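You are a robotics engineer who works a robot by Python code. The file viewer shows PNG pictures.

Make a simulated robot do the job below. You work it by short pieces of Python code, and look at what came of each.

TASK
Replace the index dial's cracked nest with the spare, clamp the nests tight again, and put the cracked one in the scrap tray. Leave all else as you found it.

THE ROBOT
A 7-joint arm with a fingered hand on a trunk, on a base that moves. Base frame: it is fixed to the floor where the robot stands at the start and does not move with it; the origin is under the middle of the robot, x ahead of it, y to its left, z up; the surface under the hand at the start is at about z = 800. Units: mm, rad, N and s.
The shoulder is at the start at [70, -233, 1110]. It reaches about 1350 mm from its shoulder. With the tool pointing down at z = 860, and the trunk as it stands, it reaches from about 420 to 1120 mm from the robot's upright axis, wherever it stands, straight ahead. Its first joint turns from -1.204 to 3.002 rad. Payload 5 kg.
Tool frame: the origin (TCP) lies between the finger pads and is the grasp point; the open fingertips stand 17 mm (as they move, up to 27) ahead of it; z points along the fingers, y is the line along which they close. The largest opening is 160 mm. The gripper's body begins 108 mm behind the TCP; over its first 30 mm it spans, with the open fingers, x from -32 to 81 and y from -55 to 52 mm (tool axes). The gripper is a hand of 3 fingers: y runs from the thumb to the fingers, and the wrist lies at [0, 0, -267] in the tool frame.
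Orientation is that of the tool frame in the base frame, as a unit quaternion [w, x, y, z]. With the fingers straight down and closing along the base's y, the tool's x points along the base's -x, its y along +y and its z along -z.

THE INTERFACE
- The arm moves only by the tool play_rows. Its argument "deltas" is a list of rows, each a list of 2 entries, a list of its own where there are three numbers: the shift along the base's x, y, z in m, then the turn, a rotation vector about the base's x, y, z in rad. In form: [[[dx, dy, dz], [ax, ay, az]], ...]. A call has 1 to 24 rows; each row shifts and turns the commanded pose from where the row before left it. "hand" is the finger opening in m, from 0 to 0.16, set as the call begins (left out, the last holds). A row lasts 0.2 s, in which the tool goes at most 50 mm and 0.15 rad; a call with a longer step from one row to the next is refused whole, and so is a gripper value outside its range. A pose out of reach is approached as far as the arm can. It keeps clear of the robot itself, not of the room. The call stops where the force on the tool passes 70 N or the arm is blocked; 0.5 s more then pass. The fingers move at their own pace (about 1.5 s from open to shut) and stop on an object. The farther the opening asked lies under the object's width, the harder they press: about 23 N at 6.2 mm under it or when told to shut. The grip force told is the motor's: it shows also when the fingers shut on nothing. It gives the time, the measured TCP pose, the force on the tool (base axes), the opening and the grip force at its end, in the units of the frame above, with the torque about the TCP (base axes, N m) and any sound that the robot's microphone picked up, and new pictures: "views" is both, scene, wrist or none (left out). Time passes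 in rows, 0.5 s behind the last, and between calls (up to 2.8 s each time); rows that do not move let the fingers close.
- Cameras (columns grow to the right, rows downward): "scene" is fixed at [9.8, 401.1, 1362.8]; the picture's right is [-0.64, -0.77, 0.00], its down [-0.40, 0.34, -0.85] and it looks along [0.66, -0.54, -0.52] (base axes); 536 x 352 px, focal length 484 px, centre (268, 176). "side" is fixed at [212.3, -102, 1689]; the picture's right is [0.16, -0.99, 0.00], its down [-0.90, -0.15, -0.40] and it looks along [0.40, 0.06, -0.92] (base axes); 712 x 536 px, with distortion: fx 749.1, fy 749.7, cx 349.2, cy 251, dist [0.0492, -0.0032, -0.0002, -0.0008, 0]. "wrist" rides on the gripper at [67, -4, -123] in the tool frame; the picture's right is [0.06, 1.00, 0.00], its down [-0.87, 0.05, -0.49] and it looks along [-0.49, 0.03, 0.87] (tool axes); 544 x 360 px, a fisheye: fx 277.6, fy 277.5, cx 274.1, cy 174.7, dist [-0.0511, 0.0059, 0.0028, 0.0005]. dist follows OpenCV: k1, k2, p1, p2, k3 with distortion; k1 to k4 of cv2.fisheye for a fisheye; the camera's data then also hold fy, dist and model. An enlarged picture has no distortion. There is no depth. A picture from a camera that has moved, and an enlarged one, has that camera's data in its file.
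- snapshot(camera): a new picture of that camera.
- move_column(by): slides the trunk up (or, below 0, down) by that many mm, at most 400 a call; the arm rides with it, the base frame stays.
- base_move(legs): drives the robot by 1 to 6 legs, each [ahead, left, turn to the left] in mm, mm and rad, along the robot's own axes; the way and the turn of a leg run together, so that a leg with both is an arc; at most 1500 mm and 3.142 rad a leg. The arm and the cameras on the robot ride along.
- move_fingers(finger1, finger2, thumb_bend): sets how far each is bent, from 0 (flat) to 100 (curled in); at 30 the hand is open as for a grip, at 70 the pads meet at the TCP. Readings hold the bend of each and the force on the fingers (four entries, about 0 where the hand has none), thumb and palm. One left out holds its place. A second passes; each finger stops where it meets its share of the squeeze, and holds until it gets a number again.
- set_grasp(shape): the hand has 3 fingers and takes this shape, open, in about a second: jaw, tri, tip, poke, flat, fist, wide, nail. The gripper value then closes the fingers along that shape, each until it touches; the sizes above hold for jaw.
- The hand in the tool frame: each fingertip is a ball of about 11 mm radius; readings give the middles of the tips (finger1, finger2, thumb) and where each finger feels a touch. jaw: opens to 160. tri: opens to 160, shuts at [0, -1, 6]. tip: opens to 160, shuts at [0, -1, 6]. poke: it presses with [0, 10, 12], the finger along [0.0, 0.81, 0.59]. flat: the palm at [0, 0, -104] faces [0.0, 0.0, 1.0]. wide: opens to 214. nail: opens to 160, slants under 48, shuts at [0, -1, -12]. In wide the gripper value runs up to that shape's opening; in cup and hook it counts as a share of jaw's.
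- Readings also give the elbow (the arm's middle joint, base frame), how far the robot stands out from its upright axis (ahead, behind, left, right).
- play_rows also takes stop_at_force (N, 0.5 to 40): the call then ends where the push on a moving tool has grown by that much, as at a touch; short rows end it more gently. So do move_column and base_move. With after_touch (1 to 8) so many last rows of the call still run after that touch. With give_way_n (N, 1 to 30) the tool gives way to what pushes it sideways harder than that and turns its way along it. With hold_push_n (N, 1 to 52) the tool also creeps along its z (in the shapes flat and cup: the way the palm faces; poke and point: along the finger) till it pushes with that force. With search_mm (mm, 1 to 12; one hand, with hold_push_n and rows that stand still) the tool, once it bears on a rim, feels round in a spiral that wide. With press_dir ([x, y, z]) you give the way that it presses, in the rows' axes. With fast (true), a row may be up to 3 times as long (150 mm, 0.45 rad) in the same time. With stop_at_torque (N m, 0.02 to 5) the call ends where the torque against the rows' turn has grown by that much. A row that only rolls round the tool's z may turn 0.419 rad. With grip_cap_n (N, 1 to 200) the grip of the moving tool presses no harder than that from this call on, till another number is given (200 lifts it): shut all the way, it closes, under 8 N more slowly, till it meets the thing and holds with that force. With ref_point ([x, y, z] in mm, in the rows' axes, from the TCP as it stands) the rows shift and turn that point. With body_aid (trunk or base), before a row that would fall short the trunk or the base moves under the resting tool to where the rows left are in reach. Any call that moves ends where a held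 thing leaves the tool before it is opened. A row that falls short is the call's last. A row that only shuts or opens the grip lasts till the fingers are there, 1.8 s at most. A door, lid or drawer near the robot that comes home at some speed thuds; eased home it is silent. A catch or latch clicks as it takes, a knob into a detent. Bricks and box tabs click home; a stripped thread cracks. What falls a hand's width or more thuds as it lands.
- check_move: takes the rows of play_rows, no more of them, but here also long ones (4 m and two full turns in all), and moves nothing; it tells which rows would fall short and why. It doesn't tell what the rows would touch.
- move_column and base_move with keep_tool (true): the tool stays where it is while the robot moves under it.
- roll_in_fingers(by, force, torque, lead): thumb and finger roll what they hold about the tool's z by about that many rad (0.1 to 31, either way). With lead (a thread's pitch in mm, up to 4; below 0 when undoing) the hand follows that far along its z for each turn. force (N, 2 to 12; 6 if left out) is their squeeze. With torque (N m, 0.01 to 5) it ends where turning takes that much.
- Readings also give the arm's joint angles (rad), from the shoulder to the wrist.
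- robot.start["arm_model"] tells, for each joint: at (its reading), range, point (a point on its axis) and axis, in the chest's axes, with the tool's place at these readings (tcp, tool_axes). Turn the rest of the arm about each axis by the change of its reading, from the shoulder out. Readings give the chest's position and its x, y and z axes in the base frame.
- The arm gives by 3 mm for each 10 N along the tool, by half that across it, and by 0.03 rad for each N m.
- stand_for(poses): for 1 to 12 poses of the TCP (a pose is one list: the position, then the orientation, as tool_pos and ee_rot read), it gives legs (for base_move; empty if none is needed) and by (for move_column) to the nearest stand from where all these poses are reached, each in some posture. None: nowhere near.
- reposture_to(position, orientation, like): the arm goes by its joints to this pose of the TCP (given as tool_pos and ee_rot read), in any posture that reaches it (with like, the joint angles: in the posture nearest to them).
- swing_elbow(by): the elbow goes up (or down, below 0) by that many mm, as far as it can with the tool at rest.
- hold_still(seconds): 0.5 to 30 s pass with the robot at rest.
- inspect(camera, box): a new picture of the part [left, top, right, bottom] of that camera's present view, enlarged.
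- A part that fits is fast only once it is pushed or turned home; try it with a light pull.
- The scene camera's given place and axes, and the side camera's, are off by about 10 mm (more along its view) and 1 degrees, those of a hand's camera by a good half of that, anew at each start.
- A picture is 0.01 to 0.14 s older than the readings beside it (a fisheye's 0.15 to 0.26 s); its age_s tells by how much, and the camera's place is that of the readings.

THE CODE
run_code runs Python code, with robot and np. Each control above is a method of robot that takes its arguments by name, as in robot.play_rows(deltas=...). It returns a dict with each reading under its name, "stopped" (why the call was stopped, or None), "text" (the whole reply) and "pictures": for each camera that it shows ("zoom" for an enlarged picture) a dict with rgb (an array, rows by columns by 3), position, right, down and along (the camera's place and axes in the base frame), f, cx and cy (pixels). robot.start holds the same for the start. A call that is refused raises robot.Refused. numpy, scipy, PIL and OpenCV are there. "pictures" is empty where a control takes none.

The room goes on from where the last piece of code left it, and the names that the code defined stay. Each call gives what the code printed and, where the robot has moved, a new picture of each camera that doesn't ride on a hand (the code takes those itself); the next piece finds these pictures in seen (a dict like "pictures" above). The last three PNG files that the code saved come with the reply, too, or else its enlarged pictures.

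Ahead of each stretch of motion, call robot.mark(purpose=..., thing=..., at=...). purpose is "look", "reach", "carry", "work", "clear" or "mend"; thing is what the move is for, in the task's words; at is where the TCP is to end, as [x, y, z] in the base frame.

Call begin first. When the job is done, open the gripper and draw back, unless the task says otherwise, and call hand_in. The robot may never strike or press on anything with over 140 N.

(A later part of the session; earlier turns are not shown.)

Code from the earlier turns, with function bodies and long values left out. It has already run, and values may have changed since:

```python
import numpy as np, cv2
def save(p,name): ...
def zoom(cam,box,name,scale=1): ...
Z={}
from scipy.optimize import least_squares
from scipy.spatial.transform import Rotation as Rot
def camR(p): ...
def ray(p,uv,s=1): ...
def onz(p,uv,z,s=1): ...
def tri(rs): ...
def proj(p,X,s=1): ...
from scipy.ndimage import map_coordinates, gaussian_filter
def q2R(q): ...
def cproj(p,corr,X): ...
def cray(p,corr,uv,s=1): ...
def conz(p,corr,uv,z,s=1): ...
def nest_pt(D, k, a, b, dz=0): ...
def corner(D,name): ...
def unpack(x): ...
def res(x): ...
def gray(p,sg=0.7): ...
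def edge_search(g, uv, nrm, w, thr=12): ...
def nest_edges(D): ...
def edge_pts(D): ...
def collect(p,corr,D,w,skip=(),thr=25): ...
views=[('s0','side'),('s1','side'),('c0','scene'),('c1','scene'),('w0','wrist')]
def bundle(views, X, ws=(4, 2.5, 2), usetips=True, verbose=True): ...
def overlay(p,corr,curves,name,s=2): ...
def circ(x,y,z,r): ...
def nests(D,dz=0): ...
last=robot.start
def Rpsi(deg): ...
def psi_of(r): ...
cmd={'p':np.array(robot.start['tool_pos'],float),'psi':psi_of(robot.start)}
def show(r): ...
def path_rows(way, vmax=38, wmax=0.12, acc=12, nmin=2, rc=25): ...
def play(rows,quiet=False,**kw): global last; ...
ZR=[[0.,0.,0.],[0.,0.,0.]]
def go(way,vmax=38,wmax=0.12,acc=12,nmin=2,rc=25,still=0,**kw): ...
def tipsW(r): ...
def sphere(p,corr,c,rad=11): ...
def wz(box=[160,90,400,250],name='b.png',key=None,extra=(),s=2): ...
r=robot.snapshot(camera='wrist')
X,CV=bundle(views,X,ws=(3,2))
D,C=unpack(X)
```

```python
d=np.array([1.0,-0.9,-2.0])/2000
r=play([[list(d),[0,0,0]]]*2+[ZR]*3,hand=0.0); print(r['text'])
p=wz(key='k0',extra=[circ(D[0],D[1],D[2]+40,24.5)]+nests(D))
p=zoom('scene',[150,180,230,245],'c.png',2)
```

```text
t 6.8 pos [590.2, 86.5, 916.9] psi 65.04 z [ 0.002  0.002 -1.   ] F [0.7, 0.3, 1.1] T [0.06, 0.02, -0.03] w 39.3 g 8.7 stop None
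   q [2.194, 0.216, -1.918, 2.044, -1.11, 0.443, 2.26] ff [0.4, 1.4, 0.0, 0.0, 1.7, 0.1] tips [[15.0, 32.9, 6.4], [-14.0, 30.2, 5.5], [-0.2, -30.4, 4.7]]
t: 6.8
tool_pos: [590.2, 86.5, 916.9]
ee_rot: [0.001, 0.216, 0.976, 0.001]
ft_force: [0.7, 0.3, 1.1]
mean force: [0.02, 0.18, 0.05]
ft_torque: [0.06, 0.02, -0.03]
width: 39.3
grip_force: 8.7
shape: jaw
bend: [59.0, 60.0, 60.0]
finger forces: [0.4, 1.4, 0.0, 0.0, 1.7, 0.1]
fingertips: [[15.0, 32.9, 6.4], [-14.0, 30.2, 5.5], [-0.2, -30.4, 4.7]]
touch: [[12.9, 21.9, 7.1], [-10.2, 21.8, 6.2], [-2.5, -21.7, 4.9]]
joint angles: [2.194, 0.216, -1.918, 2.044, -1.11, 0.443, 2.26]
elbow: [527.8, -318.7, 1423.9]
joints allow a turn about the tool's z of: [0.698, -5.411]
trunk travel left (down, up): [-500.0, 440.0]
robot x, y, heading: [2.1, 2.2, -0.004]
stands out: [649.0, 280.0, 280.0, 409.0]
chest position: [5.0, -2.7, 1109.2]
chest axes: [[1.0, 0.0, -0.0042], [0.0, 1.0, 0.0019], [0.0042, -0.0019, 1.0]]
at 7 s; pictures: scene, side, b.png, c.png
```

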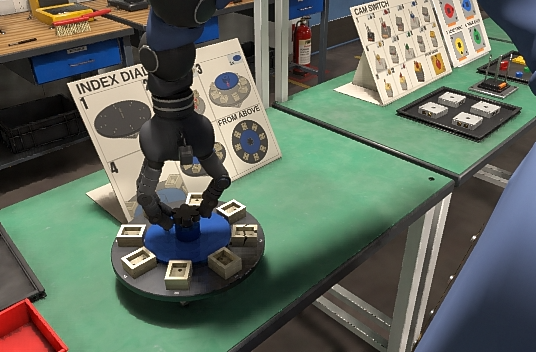

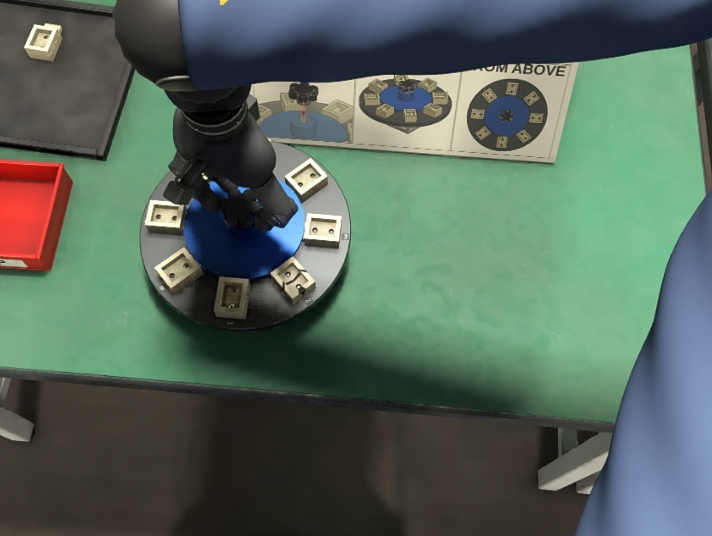

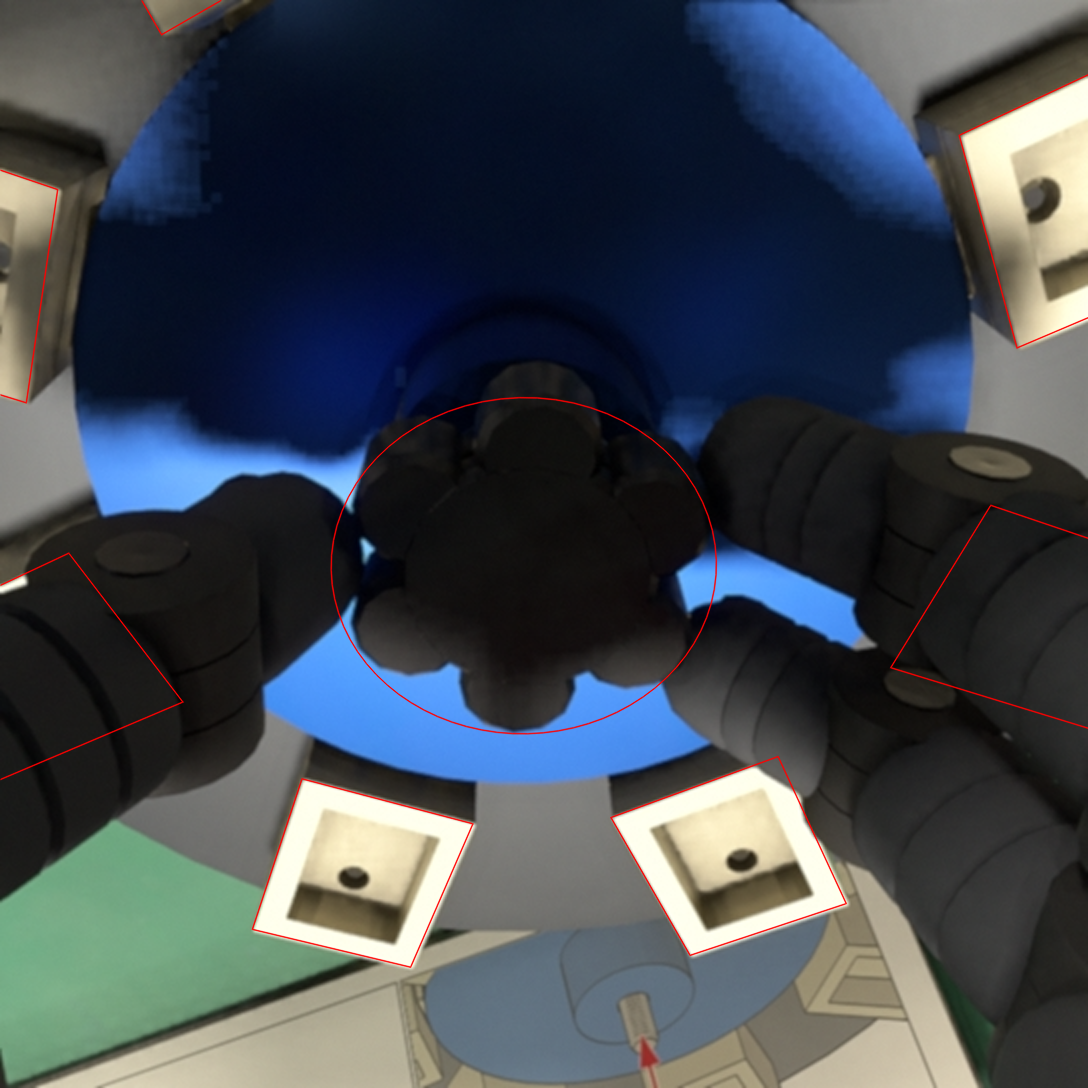

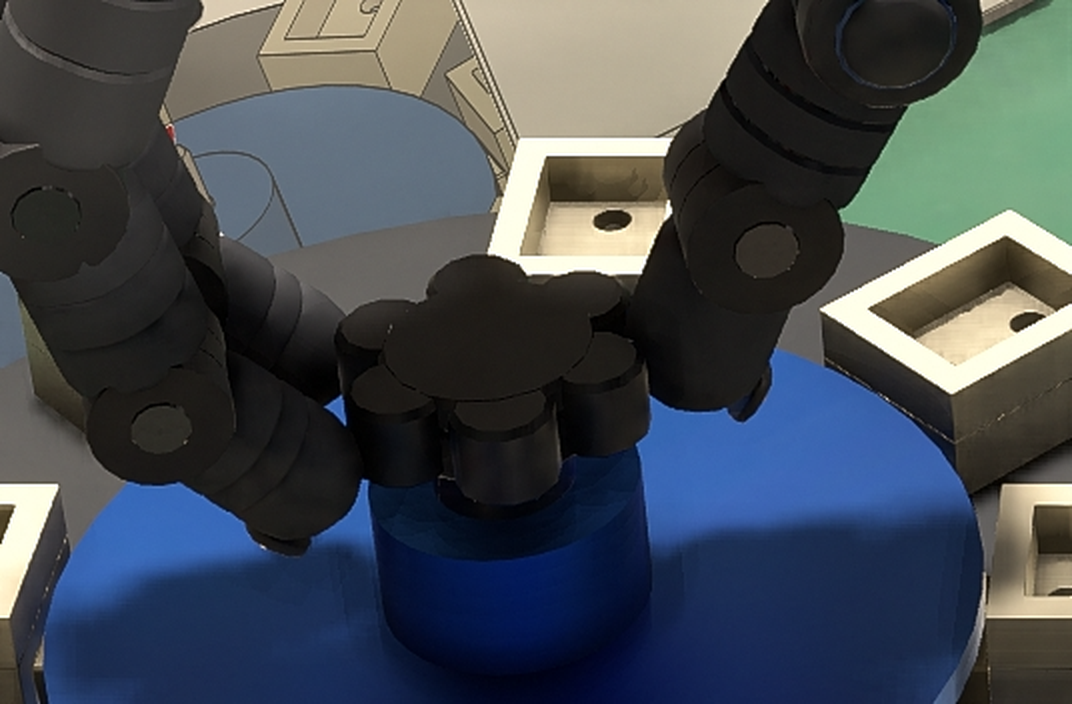

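```python
robot.mark(purpose='work',thing='clamp knob (loosen)',at=[590,86.5,917])
log=[]
r=play([ZR,ZR,[[0,0,0],[0,0,0.04]]])
for i in range(5):
    r=play([[[0,0,0],[0,0,0.05]]]); log.append((psi_of(r),r['ft_torque'][2]))
    if abs(r['ft_torque'][2])>2.0 or r['stopped']: break
print(r['text'])
p=wz(key='k1',extra=[circ(D[0],D[1],D[2]+40,24.5)]+nests(D))
p=zoom('scene',[150,180,230,245],'c.png',2)
```

```text
t 8.0 pos [590.3, 87.9, 915.7] psi 67.40 z [-0.004  0.001 -1.   ] F [3.4, -0.7, 0.2] T [0.05, -0.04, -0.02] w 38.5 g 23.1 stop None
   q [2.203, 0.211, -1.93, 2.042, -1.096, 0.454, 2.224] ff [10.0, 9.8, 0.0, 0.0, 18.8, 0.0] tips [[14.5, 30.9, 6.3], [-15.0, 28.6, 6.5], [-0.2, -29.5, 4.1]]
t 8.5 pos [590.5, 87.9, 915.7] psi 70.19 z [-0.003  0.007 -1.   ] F [-0.1, 0.7, -1.0] T [0.05, -0.05, -0.08] w 38.5 g 23.0 stop None
   q [2.204, 0.213, -1.934, 2.044, -1.091, 0.452, 2.173] ff [10.7, 9.1, 0.1, 0.0, 19.1, 0.0] tips [[14.5, 30.9, 6.3], [-15.0, 28.6, 6.5], [-0.2, -29.5, 4.1]]
t 9.0 pos [590.5, 88.0, 915.7] psi 72.98 z [-0.001  0.006 -1.   ] F [2.0, 0.6, -0.3] T [0.04, -0.03, -0.04] w 38.5 g 23.2 stop None
   q [2.206, 0.213, -1.936, 2.046, -1.087, 0.449, 2.126] ff [10.4, 9.8, 0.1, 0.1, 18.7, 0.1] tips [[14.5, 30.9, 6.3], [-15.0, 28.6, 6.5], [-0.2, -29.5, 4.1]]
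t 9.4 pos [590.5, 88.1, 915.7] psi 75.64 z [ 0.004  0.004 -1.   ] F [2.7, 0.3, 0.2] T [0.09, -0.02, -0.07] w 38.5 g 22.7 stop None
   q [2.21, 0.209, -1.937, 2.046, -1.087, 0.45, 2.08] ff [10.5, 10.3, 0.1, 0.0, 18.6, 0.0] tips [[14.5, 30.9, 6.3], [-15.0, 28.6, 6.5], [-0.2, -29.5, 4.1]]
t 10.0 pos [590.6, 88.1, 915.7] psi 78.75 z [ 0.003  0.006 -1.   ] F [1.3, 2.0, 0.1] T [0.05, 0.0, 0.0] w 38.5 g 22.7 stop None
   q [2.211, 0.211, -1.939, 2.047, -1.082, 0.449, 2.028] ff [11.2, 10.2, 0.1, 0.1, 17.9, 0.0] tips [[14.5, 30.9, 6.3], [-15.0, 28.6, 6.5], [-0.2, -29.5, 4.1]]
t 10.5 pos [590.7, 88.2, 915.7] psi 81.62 z [-0.002  0.002 -1.   ] F [-0.4, 2.0, 0.2] T [0.08, 0.0, -0.05] w 38.5 g 22.5 stop None
   q [2.211, 0.211, -1.943, 2.044, -1.079, 0.454, 1.977] ff [11.4, 10.0, 0.0, 0.0, 18.1, 0.1] tips [[14.5, 30.9, 6.3], [-15.0, 28.6, 6.5], [-0.2, -29.5, 4.1]]
t: 10.5
tool_pos: [590.7, 88.2, 915.7]
ee_rot: [-0.001, 0.073, 0.997, 0.001]
ft_force: [-0.4, 2.0, 0.2]
ft_torque: [0.08, 0.0, -0.05]
width: 38.5
grip_force: 22.5
shape: jaw
bend: [60.0, 61.0, 61.0]
finger forces: [11.4, 10.0, 0.0, 0.0, 18.1, 0.1]
fingertips: [[14.5, 30.9, 6.3], [-15.0, 28.6, 6.5], [-0.2, -29.5, 4.1]]
touch: [[13.0, 22.7, 6.9], [-10.0, 22.7, 6.1], [-3.1, -19.2, 3.7]]
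joint angles: [2.211, 0.211, -1.943, 2.044, -1.079, 0.454, 1.977]
elbow: [524.6, -315.3, 1432.0]
joints allow a turn about the tool's z of: [1.047, -5.236]
trunk travel left (down, up): [-500.0, 440.0]
robot x, y, heading: [2.1, 2.2, -0.004]
stands out: [650.0, 280.0, 280.0, 407.0]
chest position: [5.1, -2.6, 1108.7]
chest axes: [[1.0, -0.0001, -0.0043], [0.0001, 1.0, 0.0018], [0.0043, -0.0018, 1.0]]
at 10 s; pictures: scene, side, b.png, c.png
```

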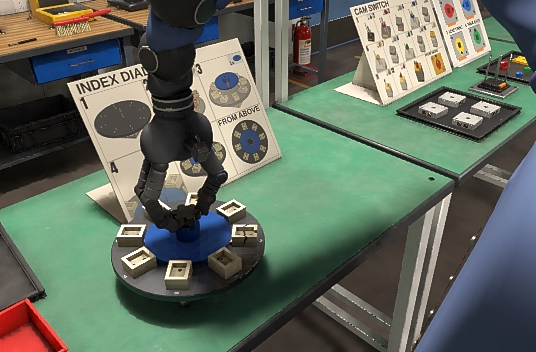

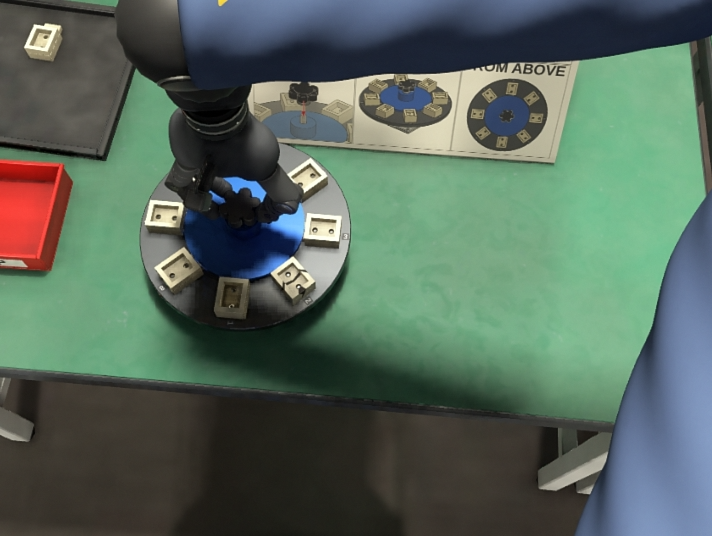

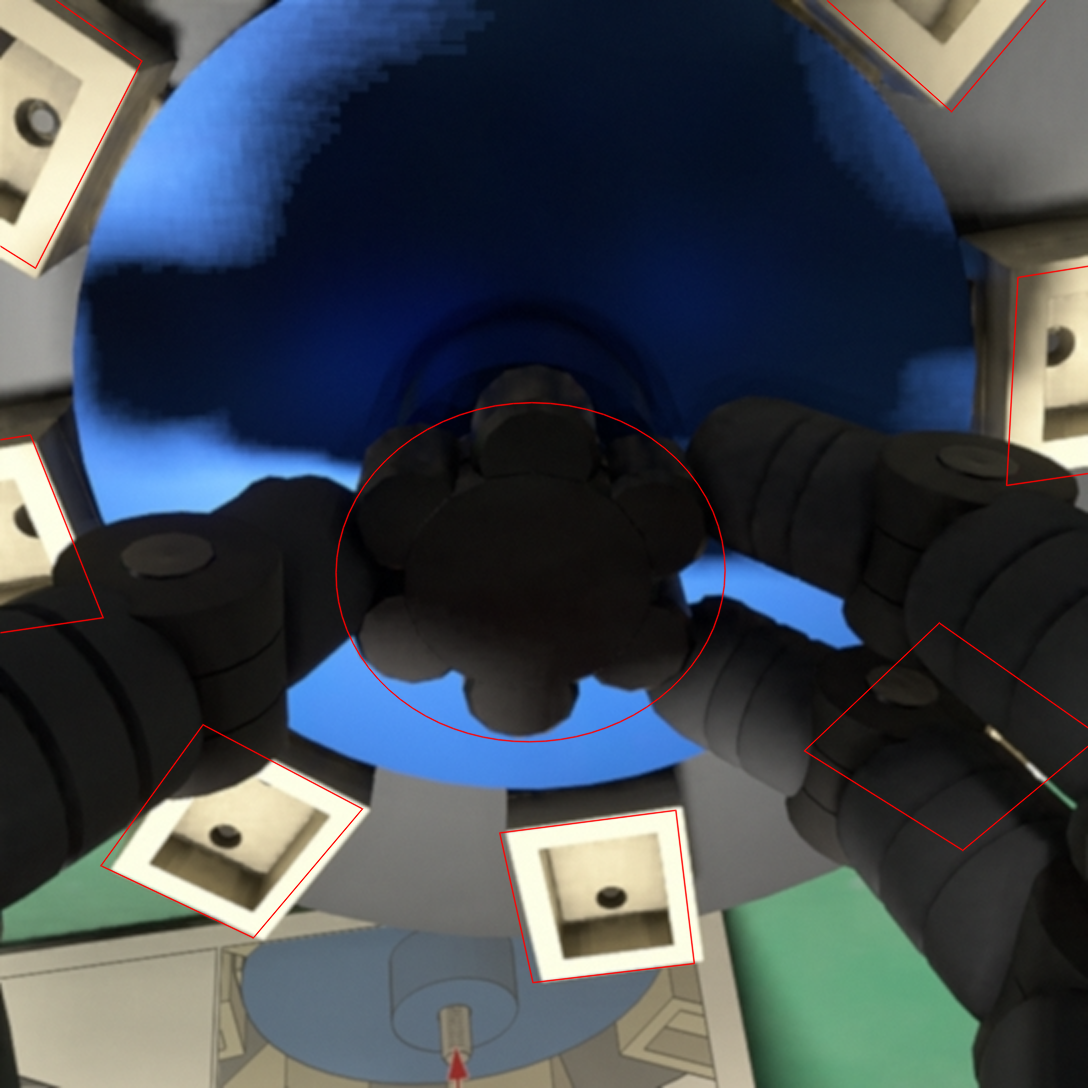

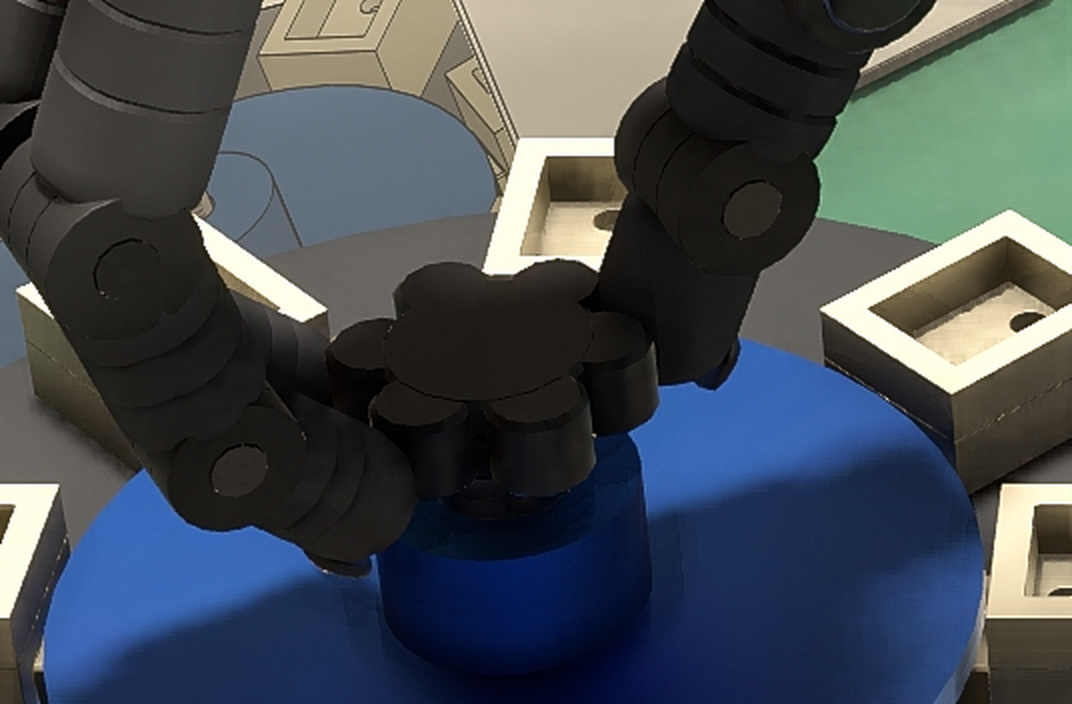

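```python
def roll_rows(ang,wmax=0.40):
    a=abs(ang); n=1
    while True:
        i=np.arange(n); v=np.minimum(np.minimum((i+1)*0.15,(n-i)*0.15),wmax)
        if v.sum()>=a: break
        n+=1
    v=v/v.sum()*ang
    return [[[0.,0.,0.],[0.,0.,float(x)]] for x in v]
def with_dz(rows,dz):
    # put the height change in the slow first and last rows
    rows[0][0]=[0.,0.,dz/2000]; rows[-1][0]=[0.,0.,dz/2000]; return rows
print(cmd)
rows=with_dz(roll_rows(np.radians(365-cmd['psi'])),1.6)
robot.mark(purpose='work',thing='clamp knob (unscrew)',at=[590,87,917.5])
r=play(rows+[ZR,ZR]); print(r['text'])
p=wz(key='k2',extra=[circ(D[0],D[1],D[2]+40,24.5)]+nests(D))
Z['kc2']=zoom('scene',[160,195,220,250],'c.png',2)
```

```text
{'p': array([591.5,  85.1, 913. ]), 'psi': np.float64(81.6157760587939)}
t 14.2 pos [590.0, 87.0, 915.0] psi 5.19 z [-0.002  0.001 -1.   ] F [-2.5, 1.5, 0.3] T [-0.03, -0.02, -0.02] w 36.9 g 23.3 stop None
   q [2.538, 0.012, -2.346, 2.073, -0.508, 0.56, -2.826] ff [8.8, 9.6, 0.0, 0.1, 20.4, 0.1] tips [[14.5, 29.9, 6.0], [-14.5, 27.4, 5.7], [-0.2, -29.5, 4.1]]
t: 14.2
tool_pos: [590.0, 87.0, 915.0]
ee_rot: [-0.001, 0.674, 0.738, 0.0]
ft_force: [-2.5, 1.5, 0.3]
mean force: [-1.33, 2.24, -0.36]
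ft_torque: [-0.03, -0.02, -0.02]
width: 36.9
grip_force: 23.3
shape: jaw
bend: [61.0, 62.0, 61.0]
finger forces: [8.8, 9.6, 0.0, 0.1, 20.4, 0.1]
fingertips: [[14.5, 29.9, 6.0], [-14.5, 27.4, 5.7], [-0.2, -29.5, 4.1]]
touch: [[14.0, 20.9, 5.5], [-9.6, 22.5, 6.2], [0.5, -21.9, 3.6]]
joint angles: [2.538, 0.012, -2.346, 2.073, -0.508, 0.56, -2.826]
elbow: [409.2, -213.0, 1559.4]
joints allow a turn about the tool's z of: [5.934, -0.175]
trunk travel left (down, up): [-500.0, 440.0]
robot x, y, heading: [2.1, 2.2, -0.004]
stands out: [668.0, 280.0, 280.0, 320.0]
chest position: [4.1, -1.5, 1109.4]
chest axes: [[1.0, 0.0, -0.0035], [0.0, 1.0, 0.0013], [0.0035, -0.0013, 1.0]]
at 14 s; pictures: scene, side, b.png, c.png
```

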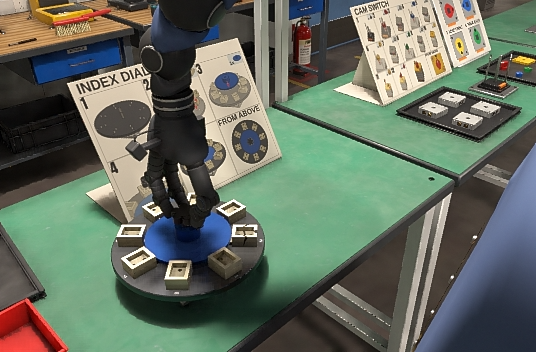

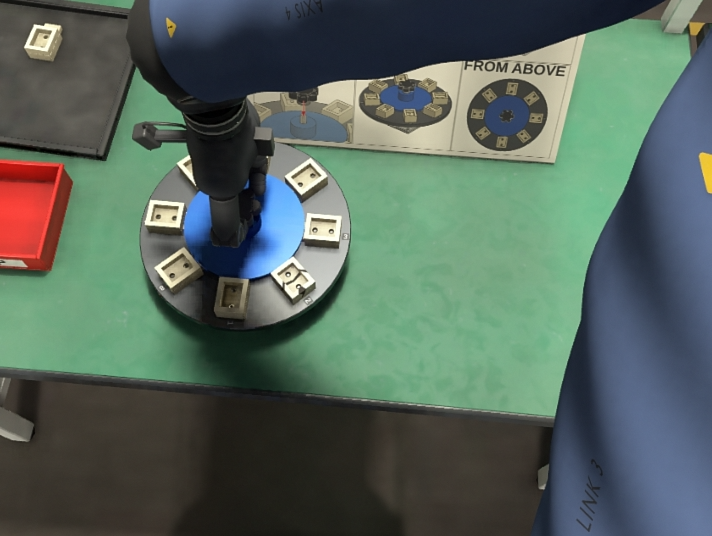

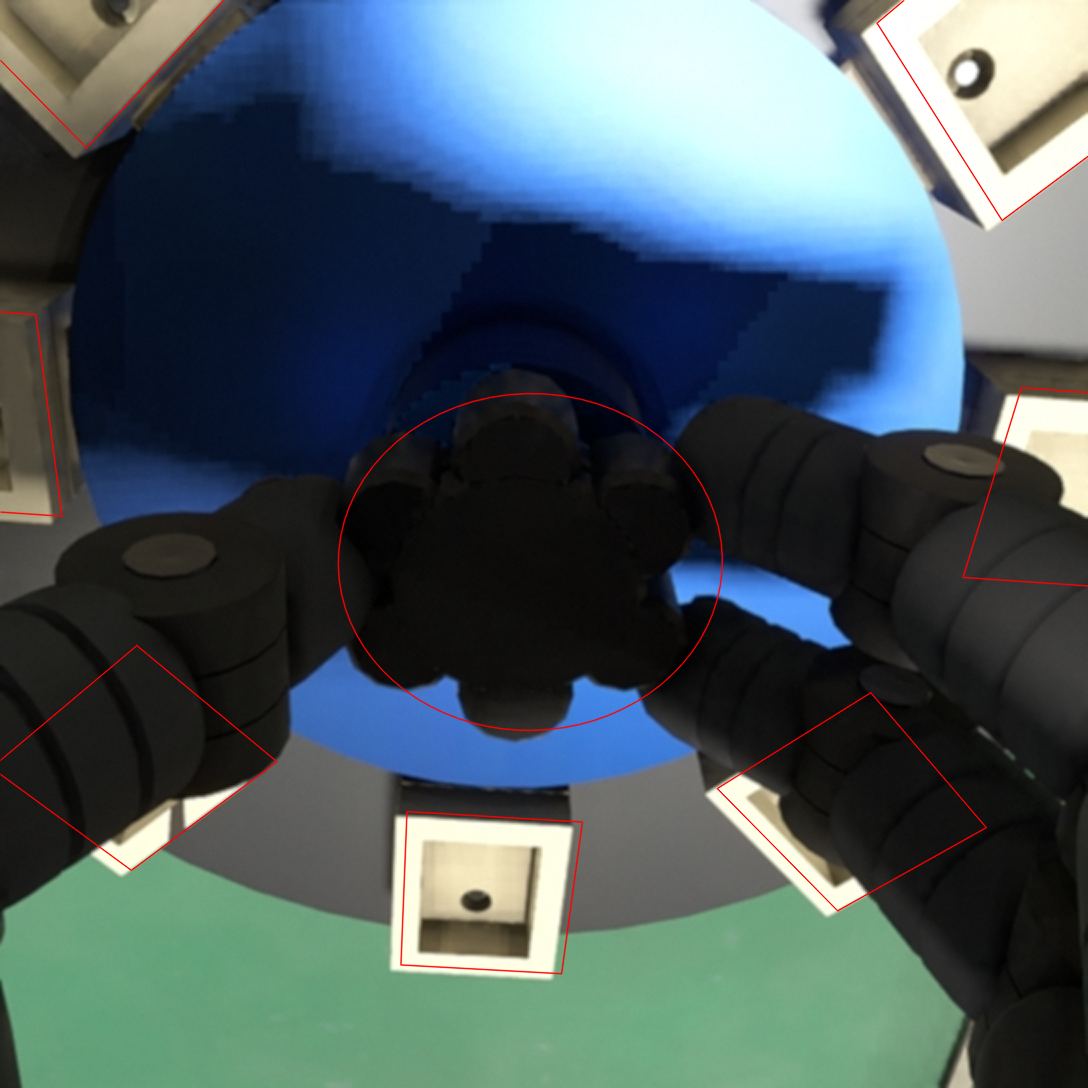

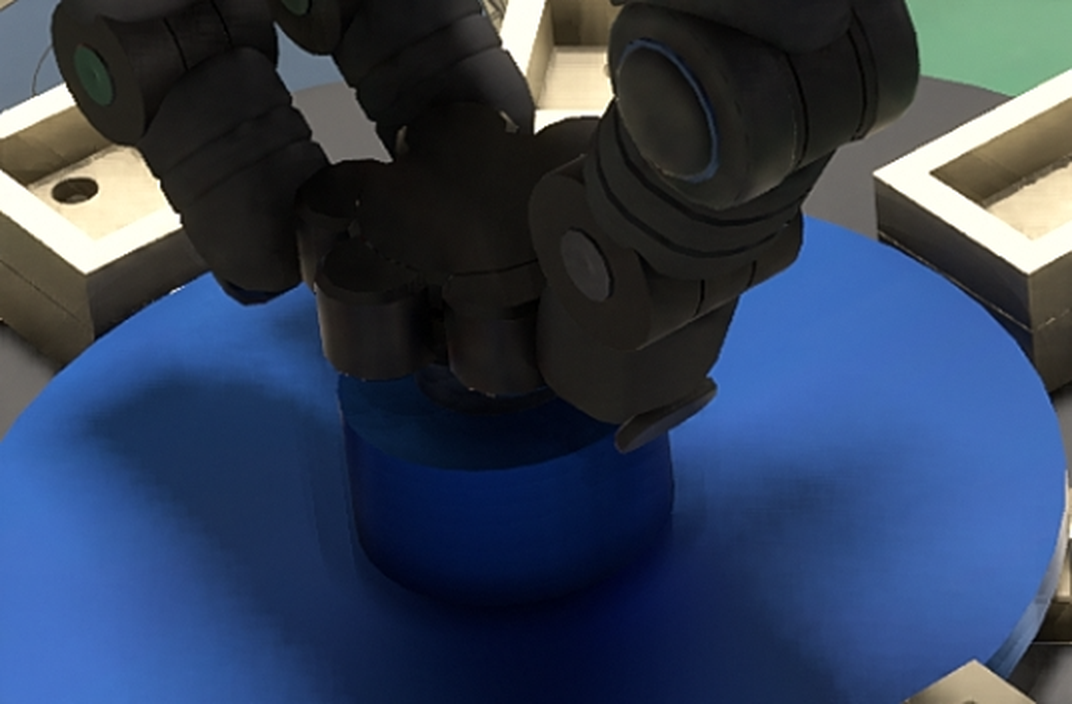

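```python
def edge_search(g,uv,nrm,w,thr=12,vmin=70):
    ts=np.arange(-w-1,w+1.01,0.25)
    pts=uv[None]+ts[:,None]*nrm[None]
    if pts.min()<1 or pts[:,0].max()>g.shape[1]-2 or pts[:,1].max()>g.shape[0]-2: return None
    v=map_coordinates(g,[pts[:,1]-0.5,pts[:,0]-0.5],order=1)
    d=-(v[8:]-v[:-8]); tt=ts[4:-4]
    i=np.argmax(d)
    if d[i]<thr or i==0 or i==len(d)-1: return None
    if v[max(i-4,0):i+4].max()<vmin: return None
    lo=max(i-4,0);hi=min(i+5,len(d)); ww=np.clip(d[lo:hi]-0.6*d[i],0,None)
    return (tt[lo:hi]*ww).sum()/ww.sum()
def fitview(p,skip=(),ws=(8,4,2.5,2),c0=None,verbose=True):
    c=C['wrist'].copy() if c0 is None else c0.copy(); EP=edge_pts(D)
    for w in ws:
        o=collect(p,c,D,w,skip,thr=18); ii=o[:,:3].astype(int); PP=EP[ii[:,0],ii[:,1],ii[:,2]]
        def res(x):
            a=(((cproj(p,x,PP)-o[:,3:5])*o[:,5:7]).sum(1)+0.35)/(0.25*w)
            return np.r_[np.sign(a)*np.sqrt(np.log1p(a*a)),(x-C['wrist'])/np.r_[2,2,2,.01,.01,.01]]
        s=least_squares(res,c,x_scale='jac'); c=s.x
    p['c']=c
    # true tool pose
    def pose(c):
        R=camR(p); return np.array(p['position'])+R.T@c[:3], R.T@Rot.from_rotvec(c[3:]).as_matrix()
    o0,R0=pose(C['wrist']); o1,R1=pose(c); dR=R1@R0.T
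    tp=o1+dR@(np.array(p['r']['tool_pos'])-o0); Rt=dR@q2R(p['r']['ee_rot'])
    p['tp']=tp;p['Rt']=Rt
    if verbose: print('n',len(o),'med %.2f'%(np.median(np.abs(s.fun[:-6]))*0.25*w),'true tcp',tp.round(2),'read',p['r']['tool_pos'],'psi %.2f'%np.degrees(np.arctan2(Rt[1,1],Rt[0,1])),'z',Rt[:,2].round(4),'dial in tool',((np.r_[D[:2],D[2]+33.5]-tp)@Rt).round(2))
    return c
def wide(key=None,box=[110,20,440,260]):
    p=robot.inspect(camera='wrist',box=box)['pictures']['zoom']; p['r']=last
    if key: Z[key]=p
    return p
wide('w3')
for k in ['w1','w2','k0','k1','k2','w3']: print(k,end=' '); fitview(Z[k])
overlay(Z['w3'],Z['w3']['c'],nests(D),'a.png')
```

```text
w1 n 309 med 0.15 true tcp [595.27  46.04 991.62] read [594.9, 46.1, 992.4] psi 65.16 z [-0.002 -0.006 -1.   ] dial in tool [22.19 35.46 80.63]
w2 n 239 med 0.19 true tcp [588.48  88.32 919.3 ] read [588.7, 88.1, 918.6] psi 65.02 z [ 0.001  0.001 -1.   ] dial in tool [-1.82 -0.57  8.56]
k0 n 110 med 0.17 true tcp [589.97  86.14 916.73] read [590.2, 86.5, 916.9] psi 65.06 z [ 0.002  0.002 -1.   ] dial in tool [0.45 0.78 5.99]
k1 n 127 med 0.20 true tcp [590.4   88.44 916.52] read [590.7, 88.2, 915.7] psi 80.58 z [-0.003 -0.    -1.   ] dial in tool [ 0.24 -1.45  5.77]
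k2 n 104 med 0.19 true tcp [591.66  88.57 914.83] read [590.0, 87.0, 915.0] psi 5.28 z [ 0.     0.001 -1.   ] dial in tool [-1.36 -1.89  4.08]
w3 n 255 med 0.19 true tcp [591.64  88.49 914.73] read [590.0, 87.0, 915.0] psi 5.28 z [-0.     0.001 -1.   ] dial in tool [-1.28 -1.86  3.98]
at 14 s; pictures: a.png
```

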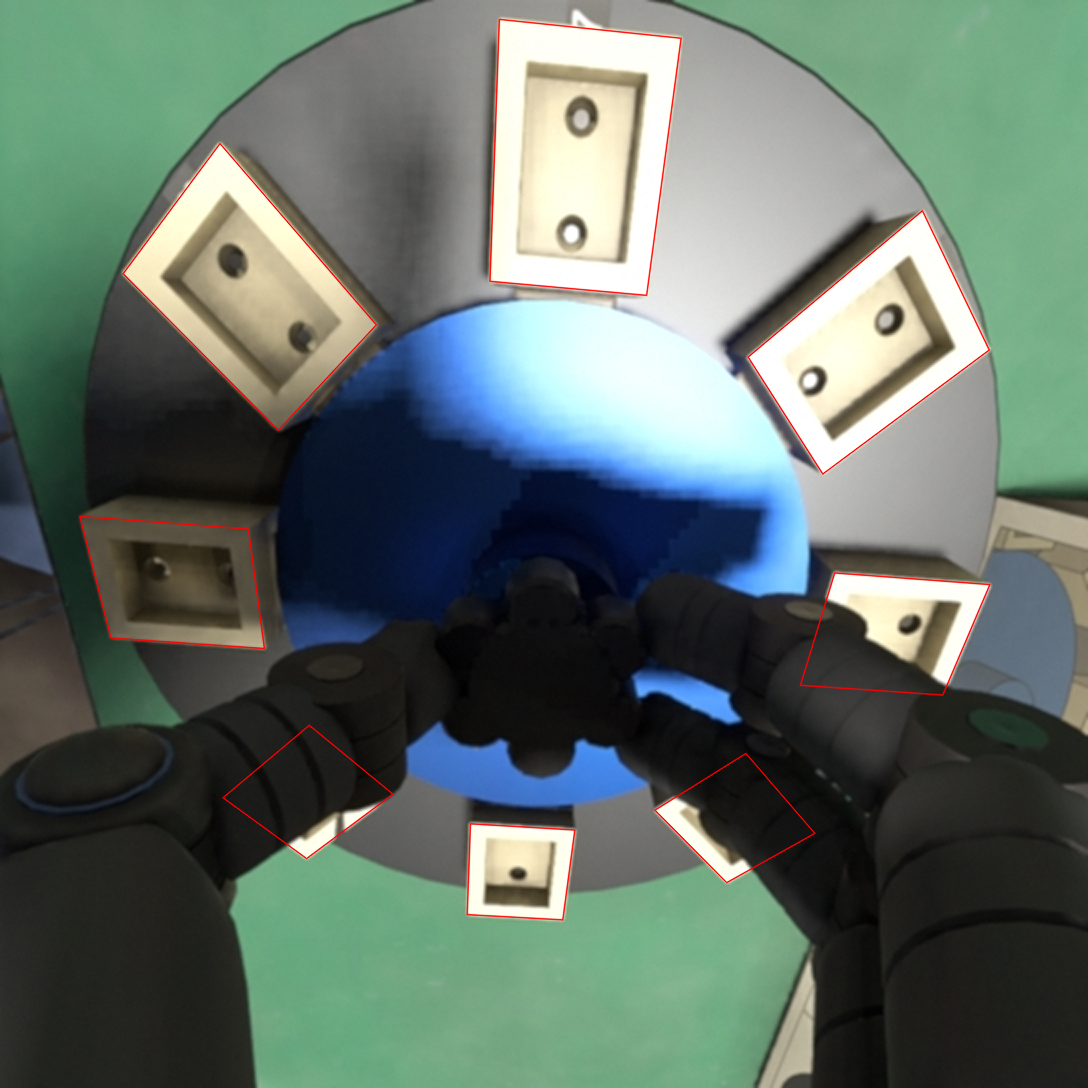

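```python
def meanF(r): return np.array(r.get('mean force',r['ft_force']))
r=play([[[0,0,0.003],[0,0,0]],ZR,ZR,ZR]); print(meanF(r)); fitview(wide())
turned=300.
def back(ang=-300,dz=0,dxy=(0,0),op=0.060):
    rows=with_dz(roll_rows(np.radians(ang)),dz)
    rows[-1][0][0]=dxy[0]/1000; rows[-1][0][1]=dxy[1]/1000
    return play([ZR]+rows,hand=op)
if meanF(r)[2]<-2.5:
    r=back(); fitview(wide('w4'))
    p=wz(extra=[])
    Z['kc3']=zoom('scene',[160,195,220,250],'c.png',2)
```

```text
t 15.1 pos [590.0, 86.9, 915.5] psi 5.19 z [-0.002  0.001 -1.   ] F [-1.4, 3.4, -7.8] T [0.04, -0.04, -0.03] w 37.0 g 23.2 stop None
   q [2.539, 0.014, -2.346, 2.075, -0.508, 0.56, -2.826] ff [8.7, 9.5, 0.1, 0.0, 19.8, 0.0] tips [[14.5, 29.9, 6.0], [-14.5, 27.4, 5.7], [-0.2, -29.5, 4.1]]
[-1.13  2.77 -7.65]
n 254 med 0.15 true tcp [591.48  88.36 915.31] read [590.0, 86.9, 915.5] psi 5.22 z [ 0.  0. -1.] dial in tool [-1.17 -1.68  4.57]
t 20.6 pos [589.7, 87.4, 919.3] psi 65.04 z [-0.003  0.005 -1.   ] F [0.0, 1.1, -0.8] T [0.0, 0.0, 0.03] w 60.4 g 0.0 stop None
   q [2.159, 0.229, -1.874, 2.04, -1.162, 0.436, 2.248] ff [0.0, 0.0, 0.0, 0.0, 0.0, 0.0] tips [[14.6, 40.0, 6.2], [-14.6, 39.6, 6.6], [-0.1, -42.9, 4.0]]
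n 247 med 0.14 true tcp [590.46  87.89 918.83] read [589.7, 87.4, 919.3] psi 65.44 z [-0.002  0.004 -1.   ] dial in tool [ 0.13 -1.02  8.09]
at 21 s; pictures: scene, side, b.png, c.png
```

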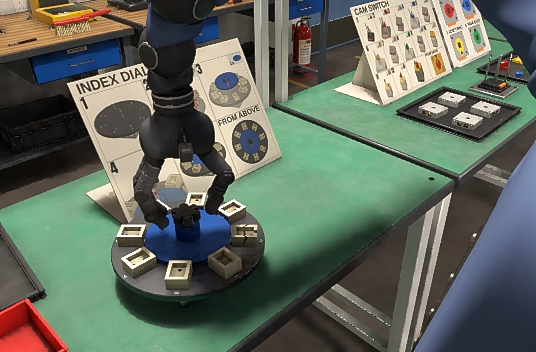

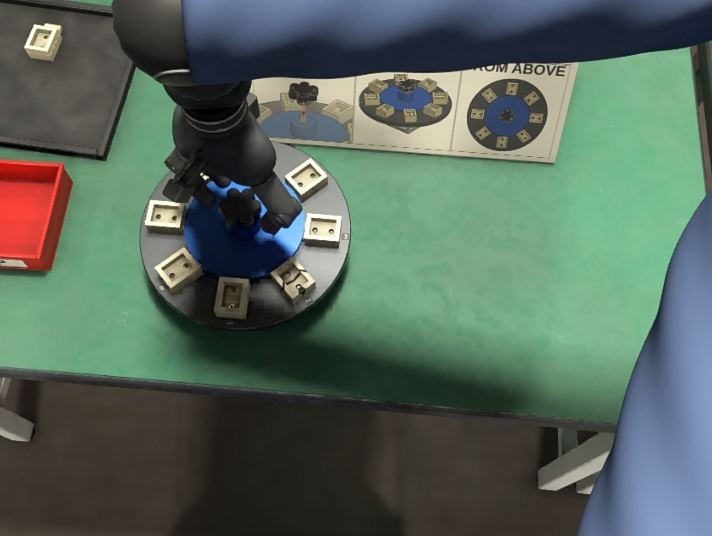

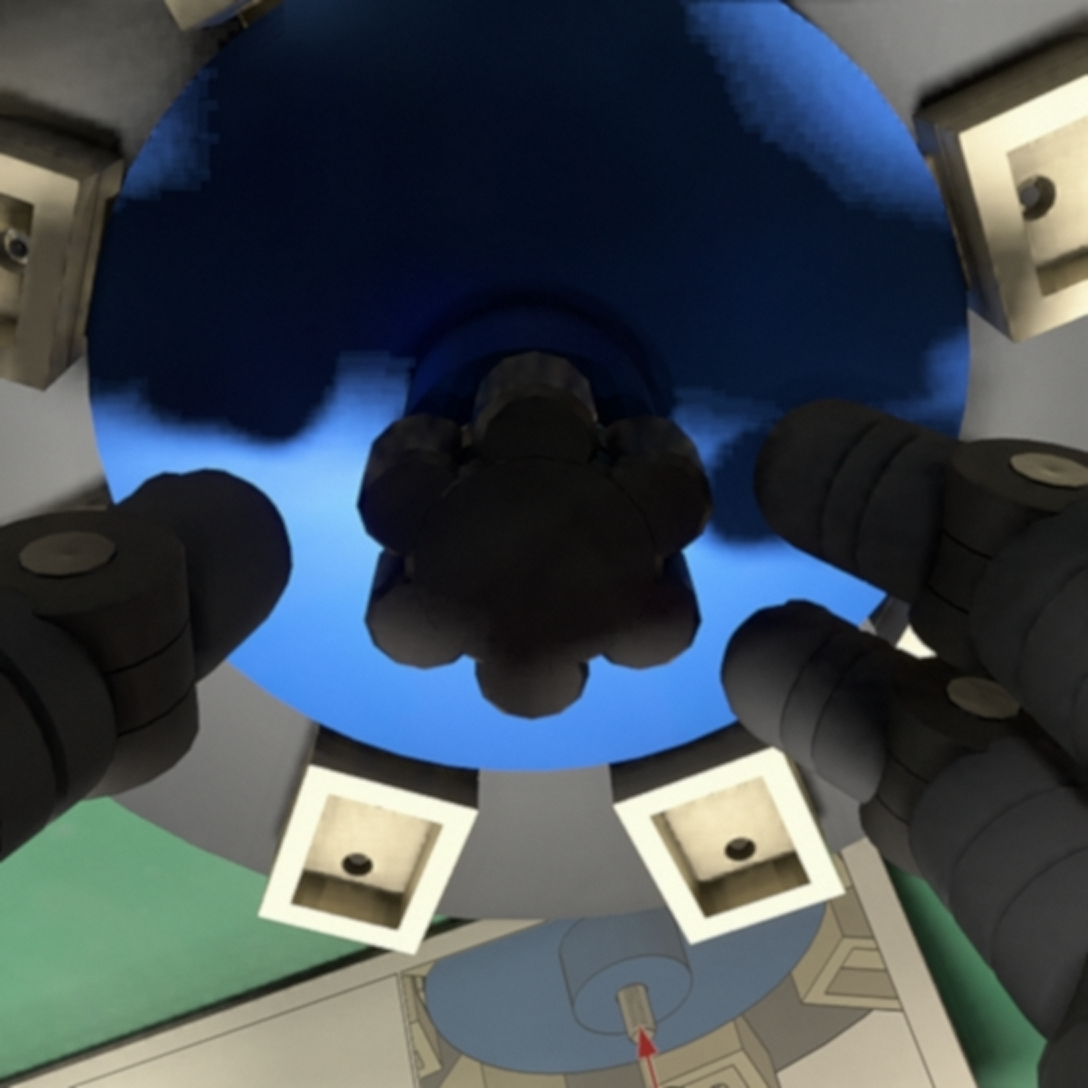

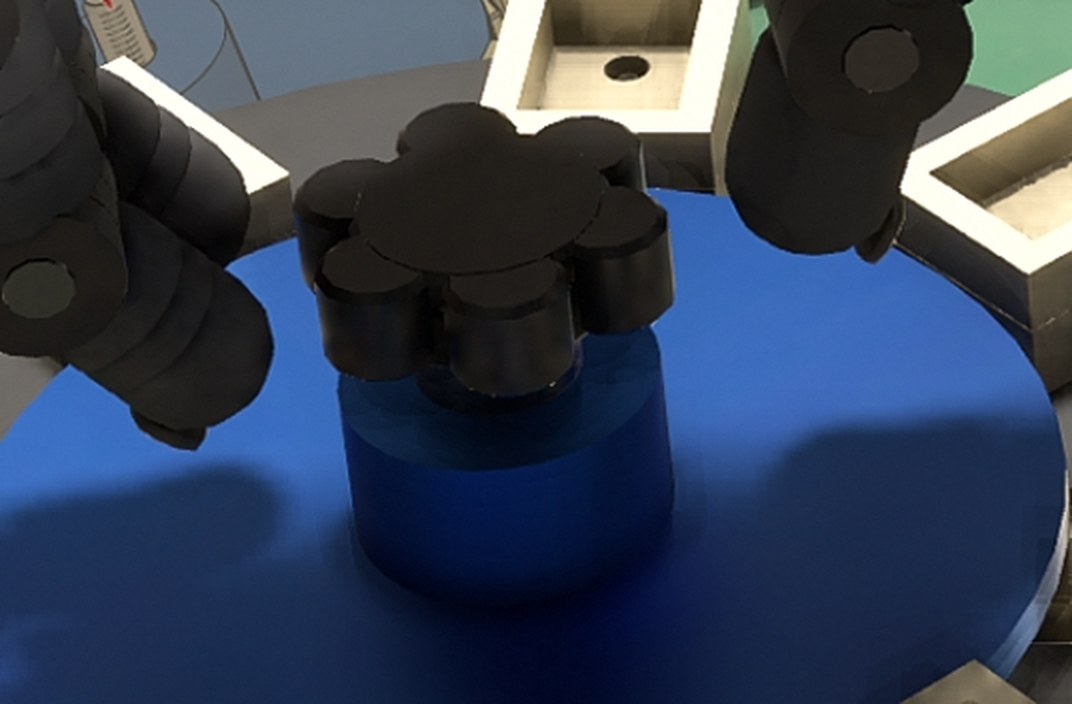

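```python
def fwd(pitch=1.5,pull=2.2,ang=300):
    rows=roll_rows(np.radians(ang)); rows[0][0]=[0,0,pitch*ang/360/2000]; rows[-1][0]=[0,0,(pitch*ang/360/2+pull)/1000]
    return play([ZR,ZR]+rows+[ZR,ZR],hand=0.0)
free=False
for i in range(3):
    r=fwd(pull=1.5 if i==0 else 2.2); turned+=300; F=meanF(r); print('turned',turned,'meanF',F); fitview(wide())
    if r['stopped'] or F[2]>-2.2: free=True; break
    r=back(dz=-2.2); fitview(wide())
    if r['stopped']: break
p=wz(extra=[])
Z['kc4']=zoom('scene',[160,195,220,250],'c.png',2)
```

```text
t 25.9 pos [589.0, 86.1, 921.4] psi 5.11 z [-0.003 -0.006 -1.   ] F [-3.5, 1.0, -4.7] T [0.0, 0.02, -0.03] w 36.3 g 22.9 stop None
   q [2.532, 0.023, -2.327, 2.07, -0.539, 0.571, -2.834] ff [10.7, 9.2, 0.0, 0.1, 24.9, 0.0] tips [[15.3, 29.6, 6.3], [-14.7, 28.3, 5.7], [0.0, -28.3, 4.6]]
turned 600.0 meanF [-3.22  0.7  -4.24]
n 255 med 0.20 true tcp [591.26  86.95 921.58] read [589.0, 86.1, 921.4] psi 4.94 z [-0.002 -0.006 -1.   ] dial in tool [ 0.27 -1.31 10.84]
t 31.4 pos [589.8, 86.4, 920.3] psi 64.93 z [ 0.002  0.002 -1.   ] F [-0.9, 0.5, 0.2] T [0.0, 0.02, 0.01] w 60.0 g 0.0 stop None
   q [2.161, 0.229, -1.873, 2.04, -1.164, 0.435, 2.253] ff [0.1, 0.0, 0.0, 0.0, 0.0, 0.1] tips [[14.8, 39.8, 6.6], [-15.1, 39.9, 6.8], [0.9, -41.7, 5.2]]
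n 242 med 0.12 true tcp [590.15  88.03 918.9 ] read [589.8, 86.4, 920.3] psi 65.45 z [ 0.006 -0.002 -1.   ] dial in tool [-0.13 -1.    8.16]
t 36.5 pos [589.3, 86.4, 922.1] psi 5.27 z [-0.005 -0.003 -1.   ] F [-2.3, -0.4, -5.4] T [-0.03, -0.02, -0.06] w 35.8 g 23.1 stop None
   q [2.531, 0.028, -2.323, 2.07, -0.543, 0.572, -2.836] ff [10.8, 9.9, 0.0, 0.0, 24.2, 0.0] tips [[14.8, 28.7, 5.8], [-15.7, 26.4, 6.2], [0.0, -29.9, 4.9]]
turned 900.0 meanF [-2.51 -0.3  -4.56]
n 258 med 0.17 true tcp [591.46  86.98 923.08] read [589.3, 86.4, 922.1] psi 5.34 z [-0.002 -0.007 -1.   ] dial in tool [ 0.3  -1.51 12.34]
t 41.8 pos [591.8, 86.0, 919.7] psi 65.18 z [-0.004  0.003 -1.   ] F [0.1, -1.2, -0.4] T [0.06, 0.04, 0.01] w 59.9 g 0.1 stop None
   q [2.162, 0.229, -1.873, 2.037, -1.166, 0.442, 2.243] ff [0.1, 0.0, 0.0, 0.0, 0.0, 0.0] tips [[14.2, 40.6, 6.3], [-14.6, 40.9, 6.0], [-0.4, -41.6, 5.4]]
n 238 med 0.16 true tcp [592.24  87.59 918.81] read [591.8, 86.0, 919.7] psi 65.03 z [-0.003  0.003 -1.   ] dial in tool [ 1.86 -1.49  8.07]
t 46.9 pos [588.4, 85.0, 923.2] psi 5.11 z [-0.003 -0.    -1.   ] F [-1.2, -2.8, -6.3] T [-0.03, 0.03, 0.0] w 36.4 g 23.1 stop None
   q [2.529, 0.031, -2.316, 2.07, -0.553, 0.569, -2.836] ff [11.2, 9.9, 0.1, 0.1, 24.2, 0.0] tips [[15.1, 28.6, 5.4], [-14.5, 26.4, 6.3], [-0.1, -29.8, 5.2]]
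turned 1200.0 meanF [-1.87 -1.2  -6.03]
n 244 med 0.16 true tcp [590.51  85.18 922.87] read [588.4, 85.0, 923.2] psi 5.30 z [-0.003 -0.001 -1.   ] dial in tool [ 1.92 -0.39 12.12]
t 51.9 pos [589.7, 86.7, 922.5] psi 64.93 z [-0.003  0.007 -1.   ] F [0.2, -0.6, -0.1] T [0.0, 0.02, -0.03] w 60.0 g 0.1 stop None
   q [2.162, 0.23, -1.868, 2.039, -1.166, 0.44, 2.25] ff [0.1, 0.0, 0.1, 0.0, 0.0, 0.0] tips [[14.4, 41.0, 6.5], [-15.3, 39.0, 6.6], [0.4, -42.8, 5.0]]
n 241 med 0.16 true tcp [590.24  86.57 922.53] read [589.7, 86.7, 922.5] psi 65.53 z [ 0.001  0.004 -1.   ] dial in tool [ 0.5   0.24 11.78]
at 52 s; pictures: scene, side, b.png, c.png
```

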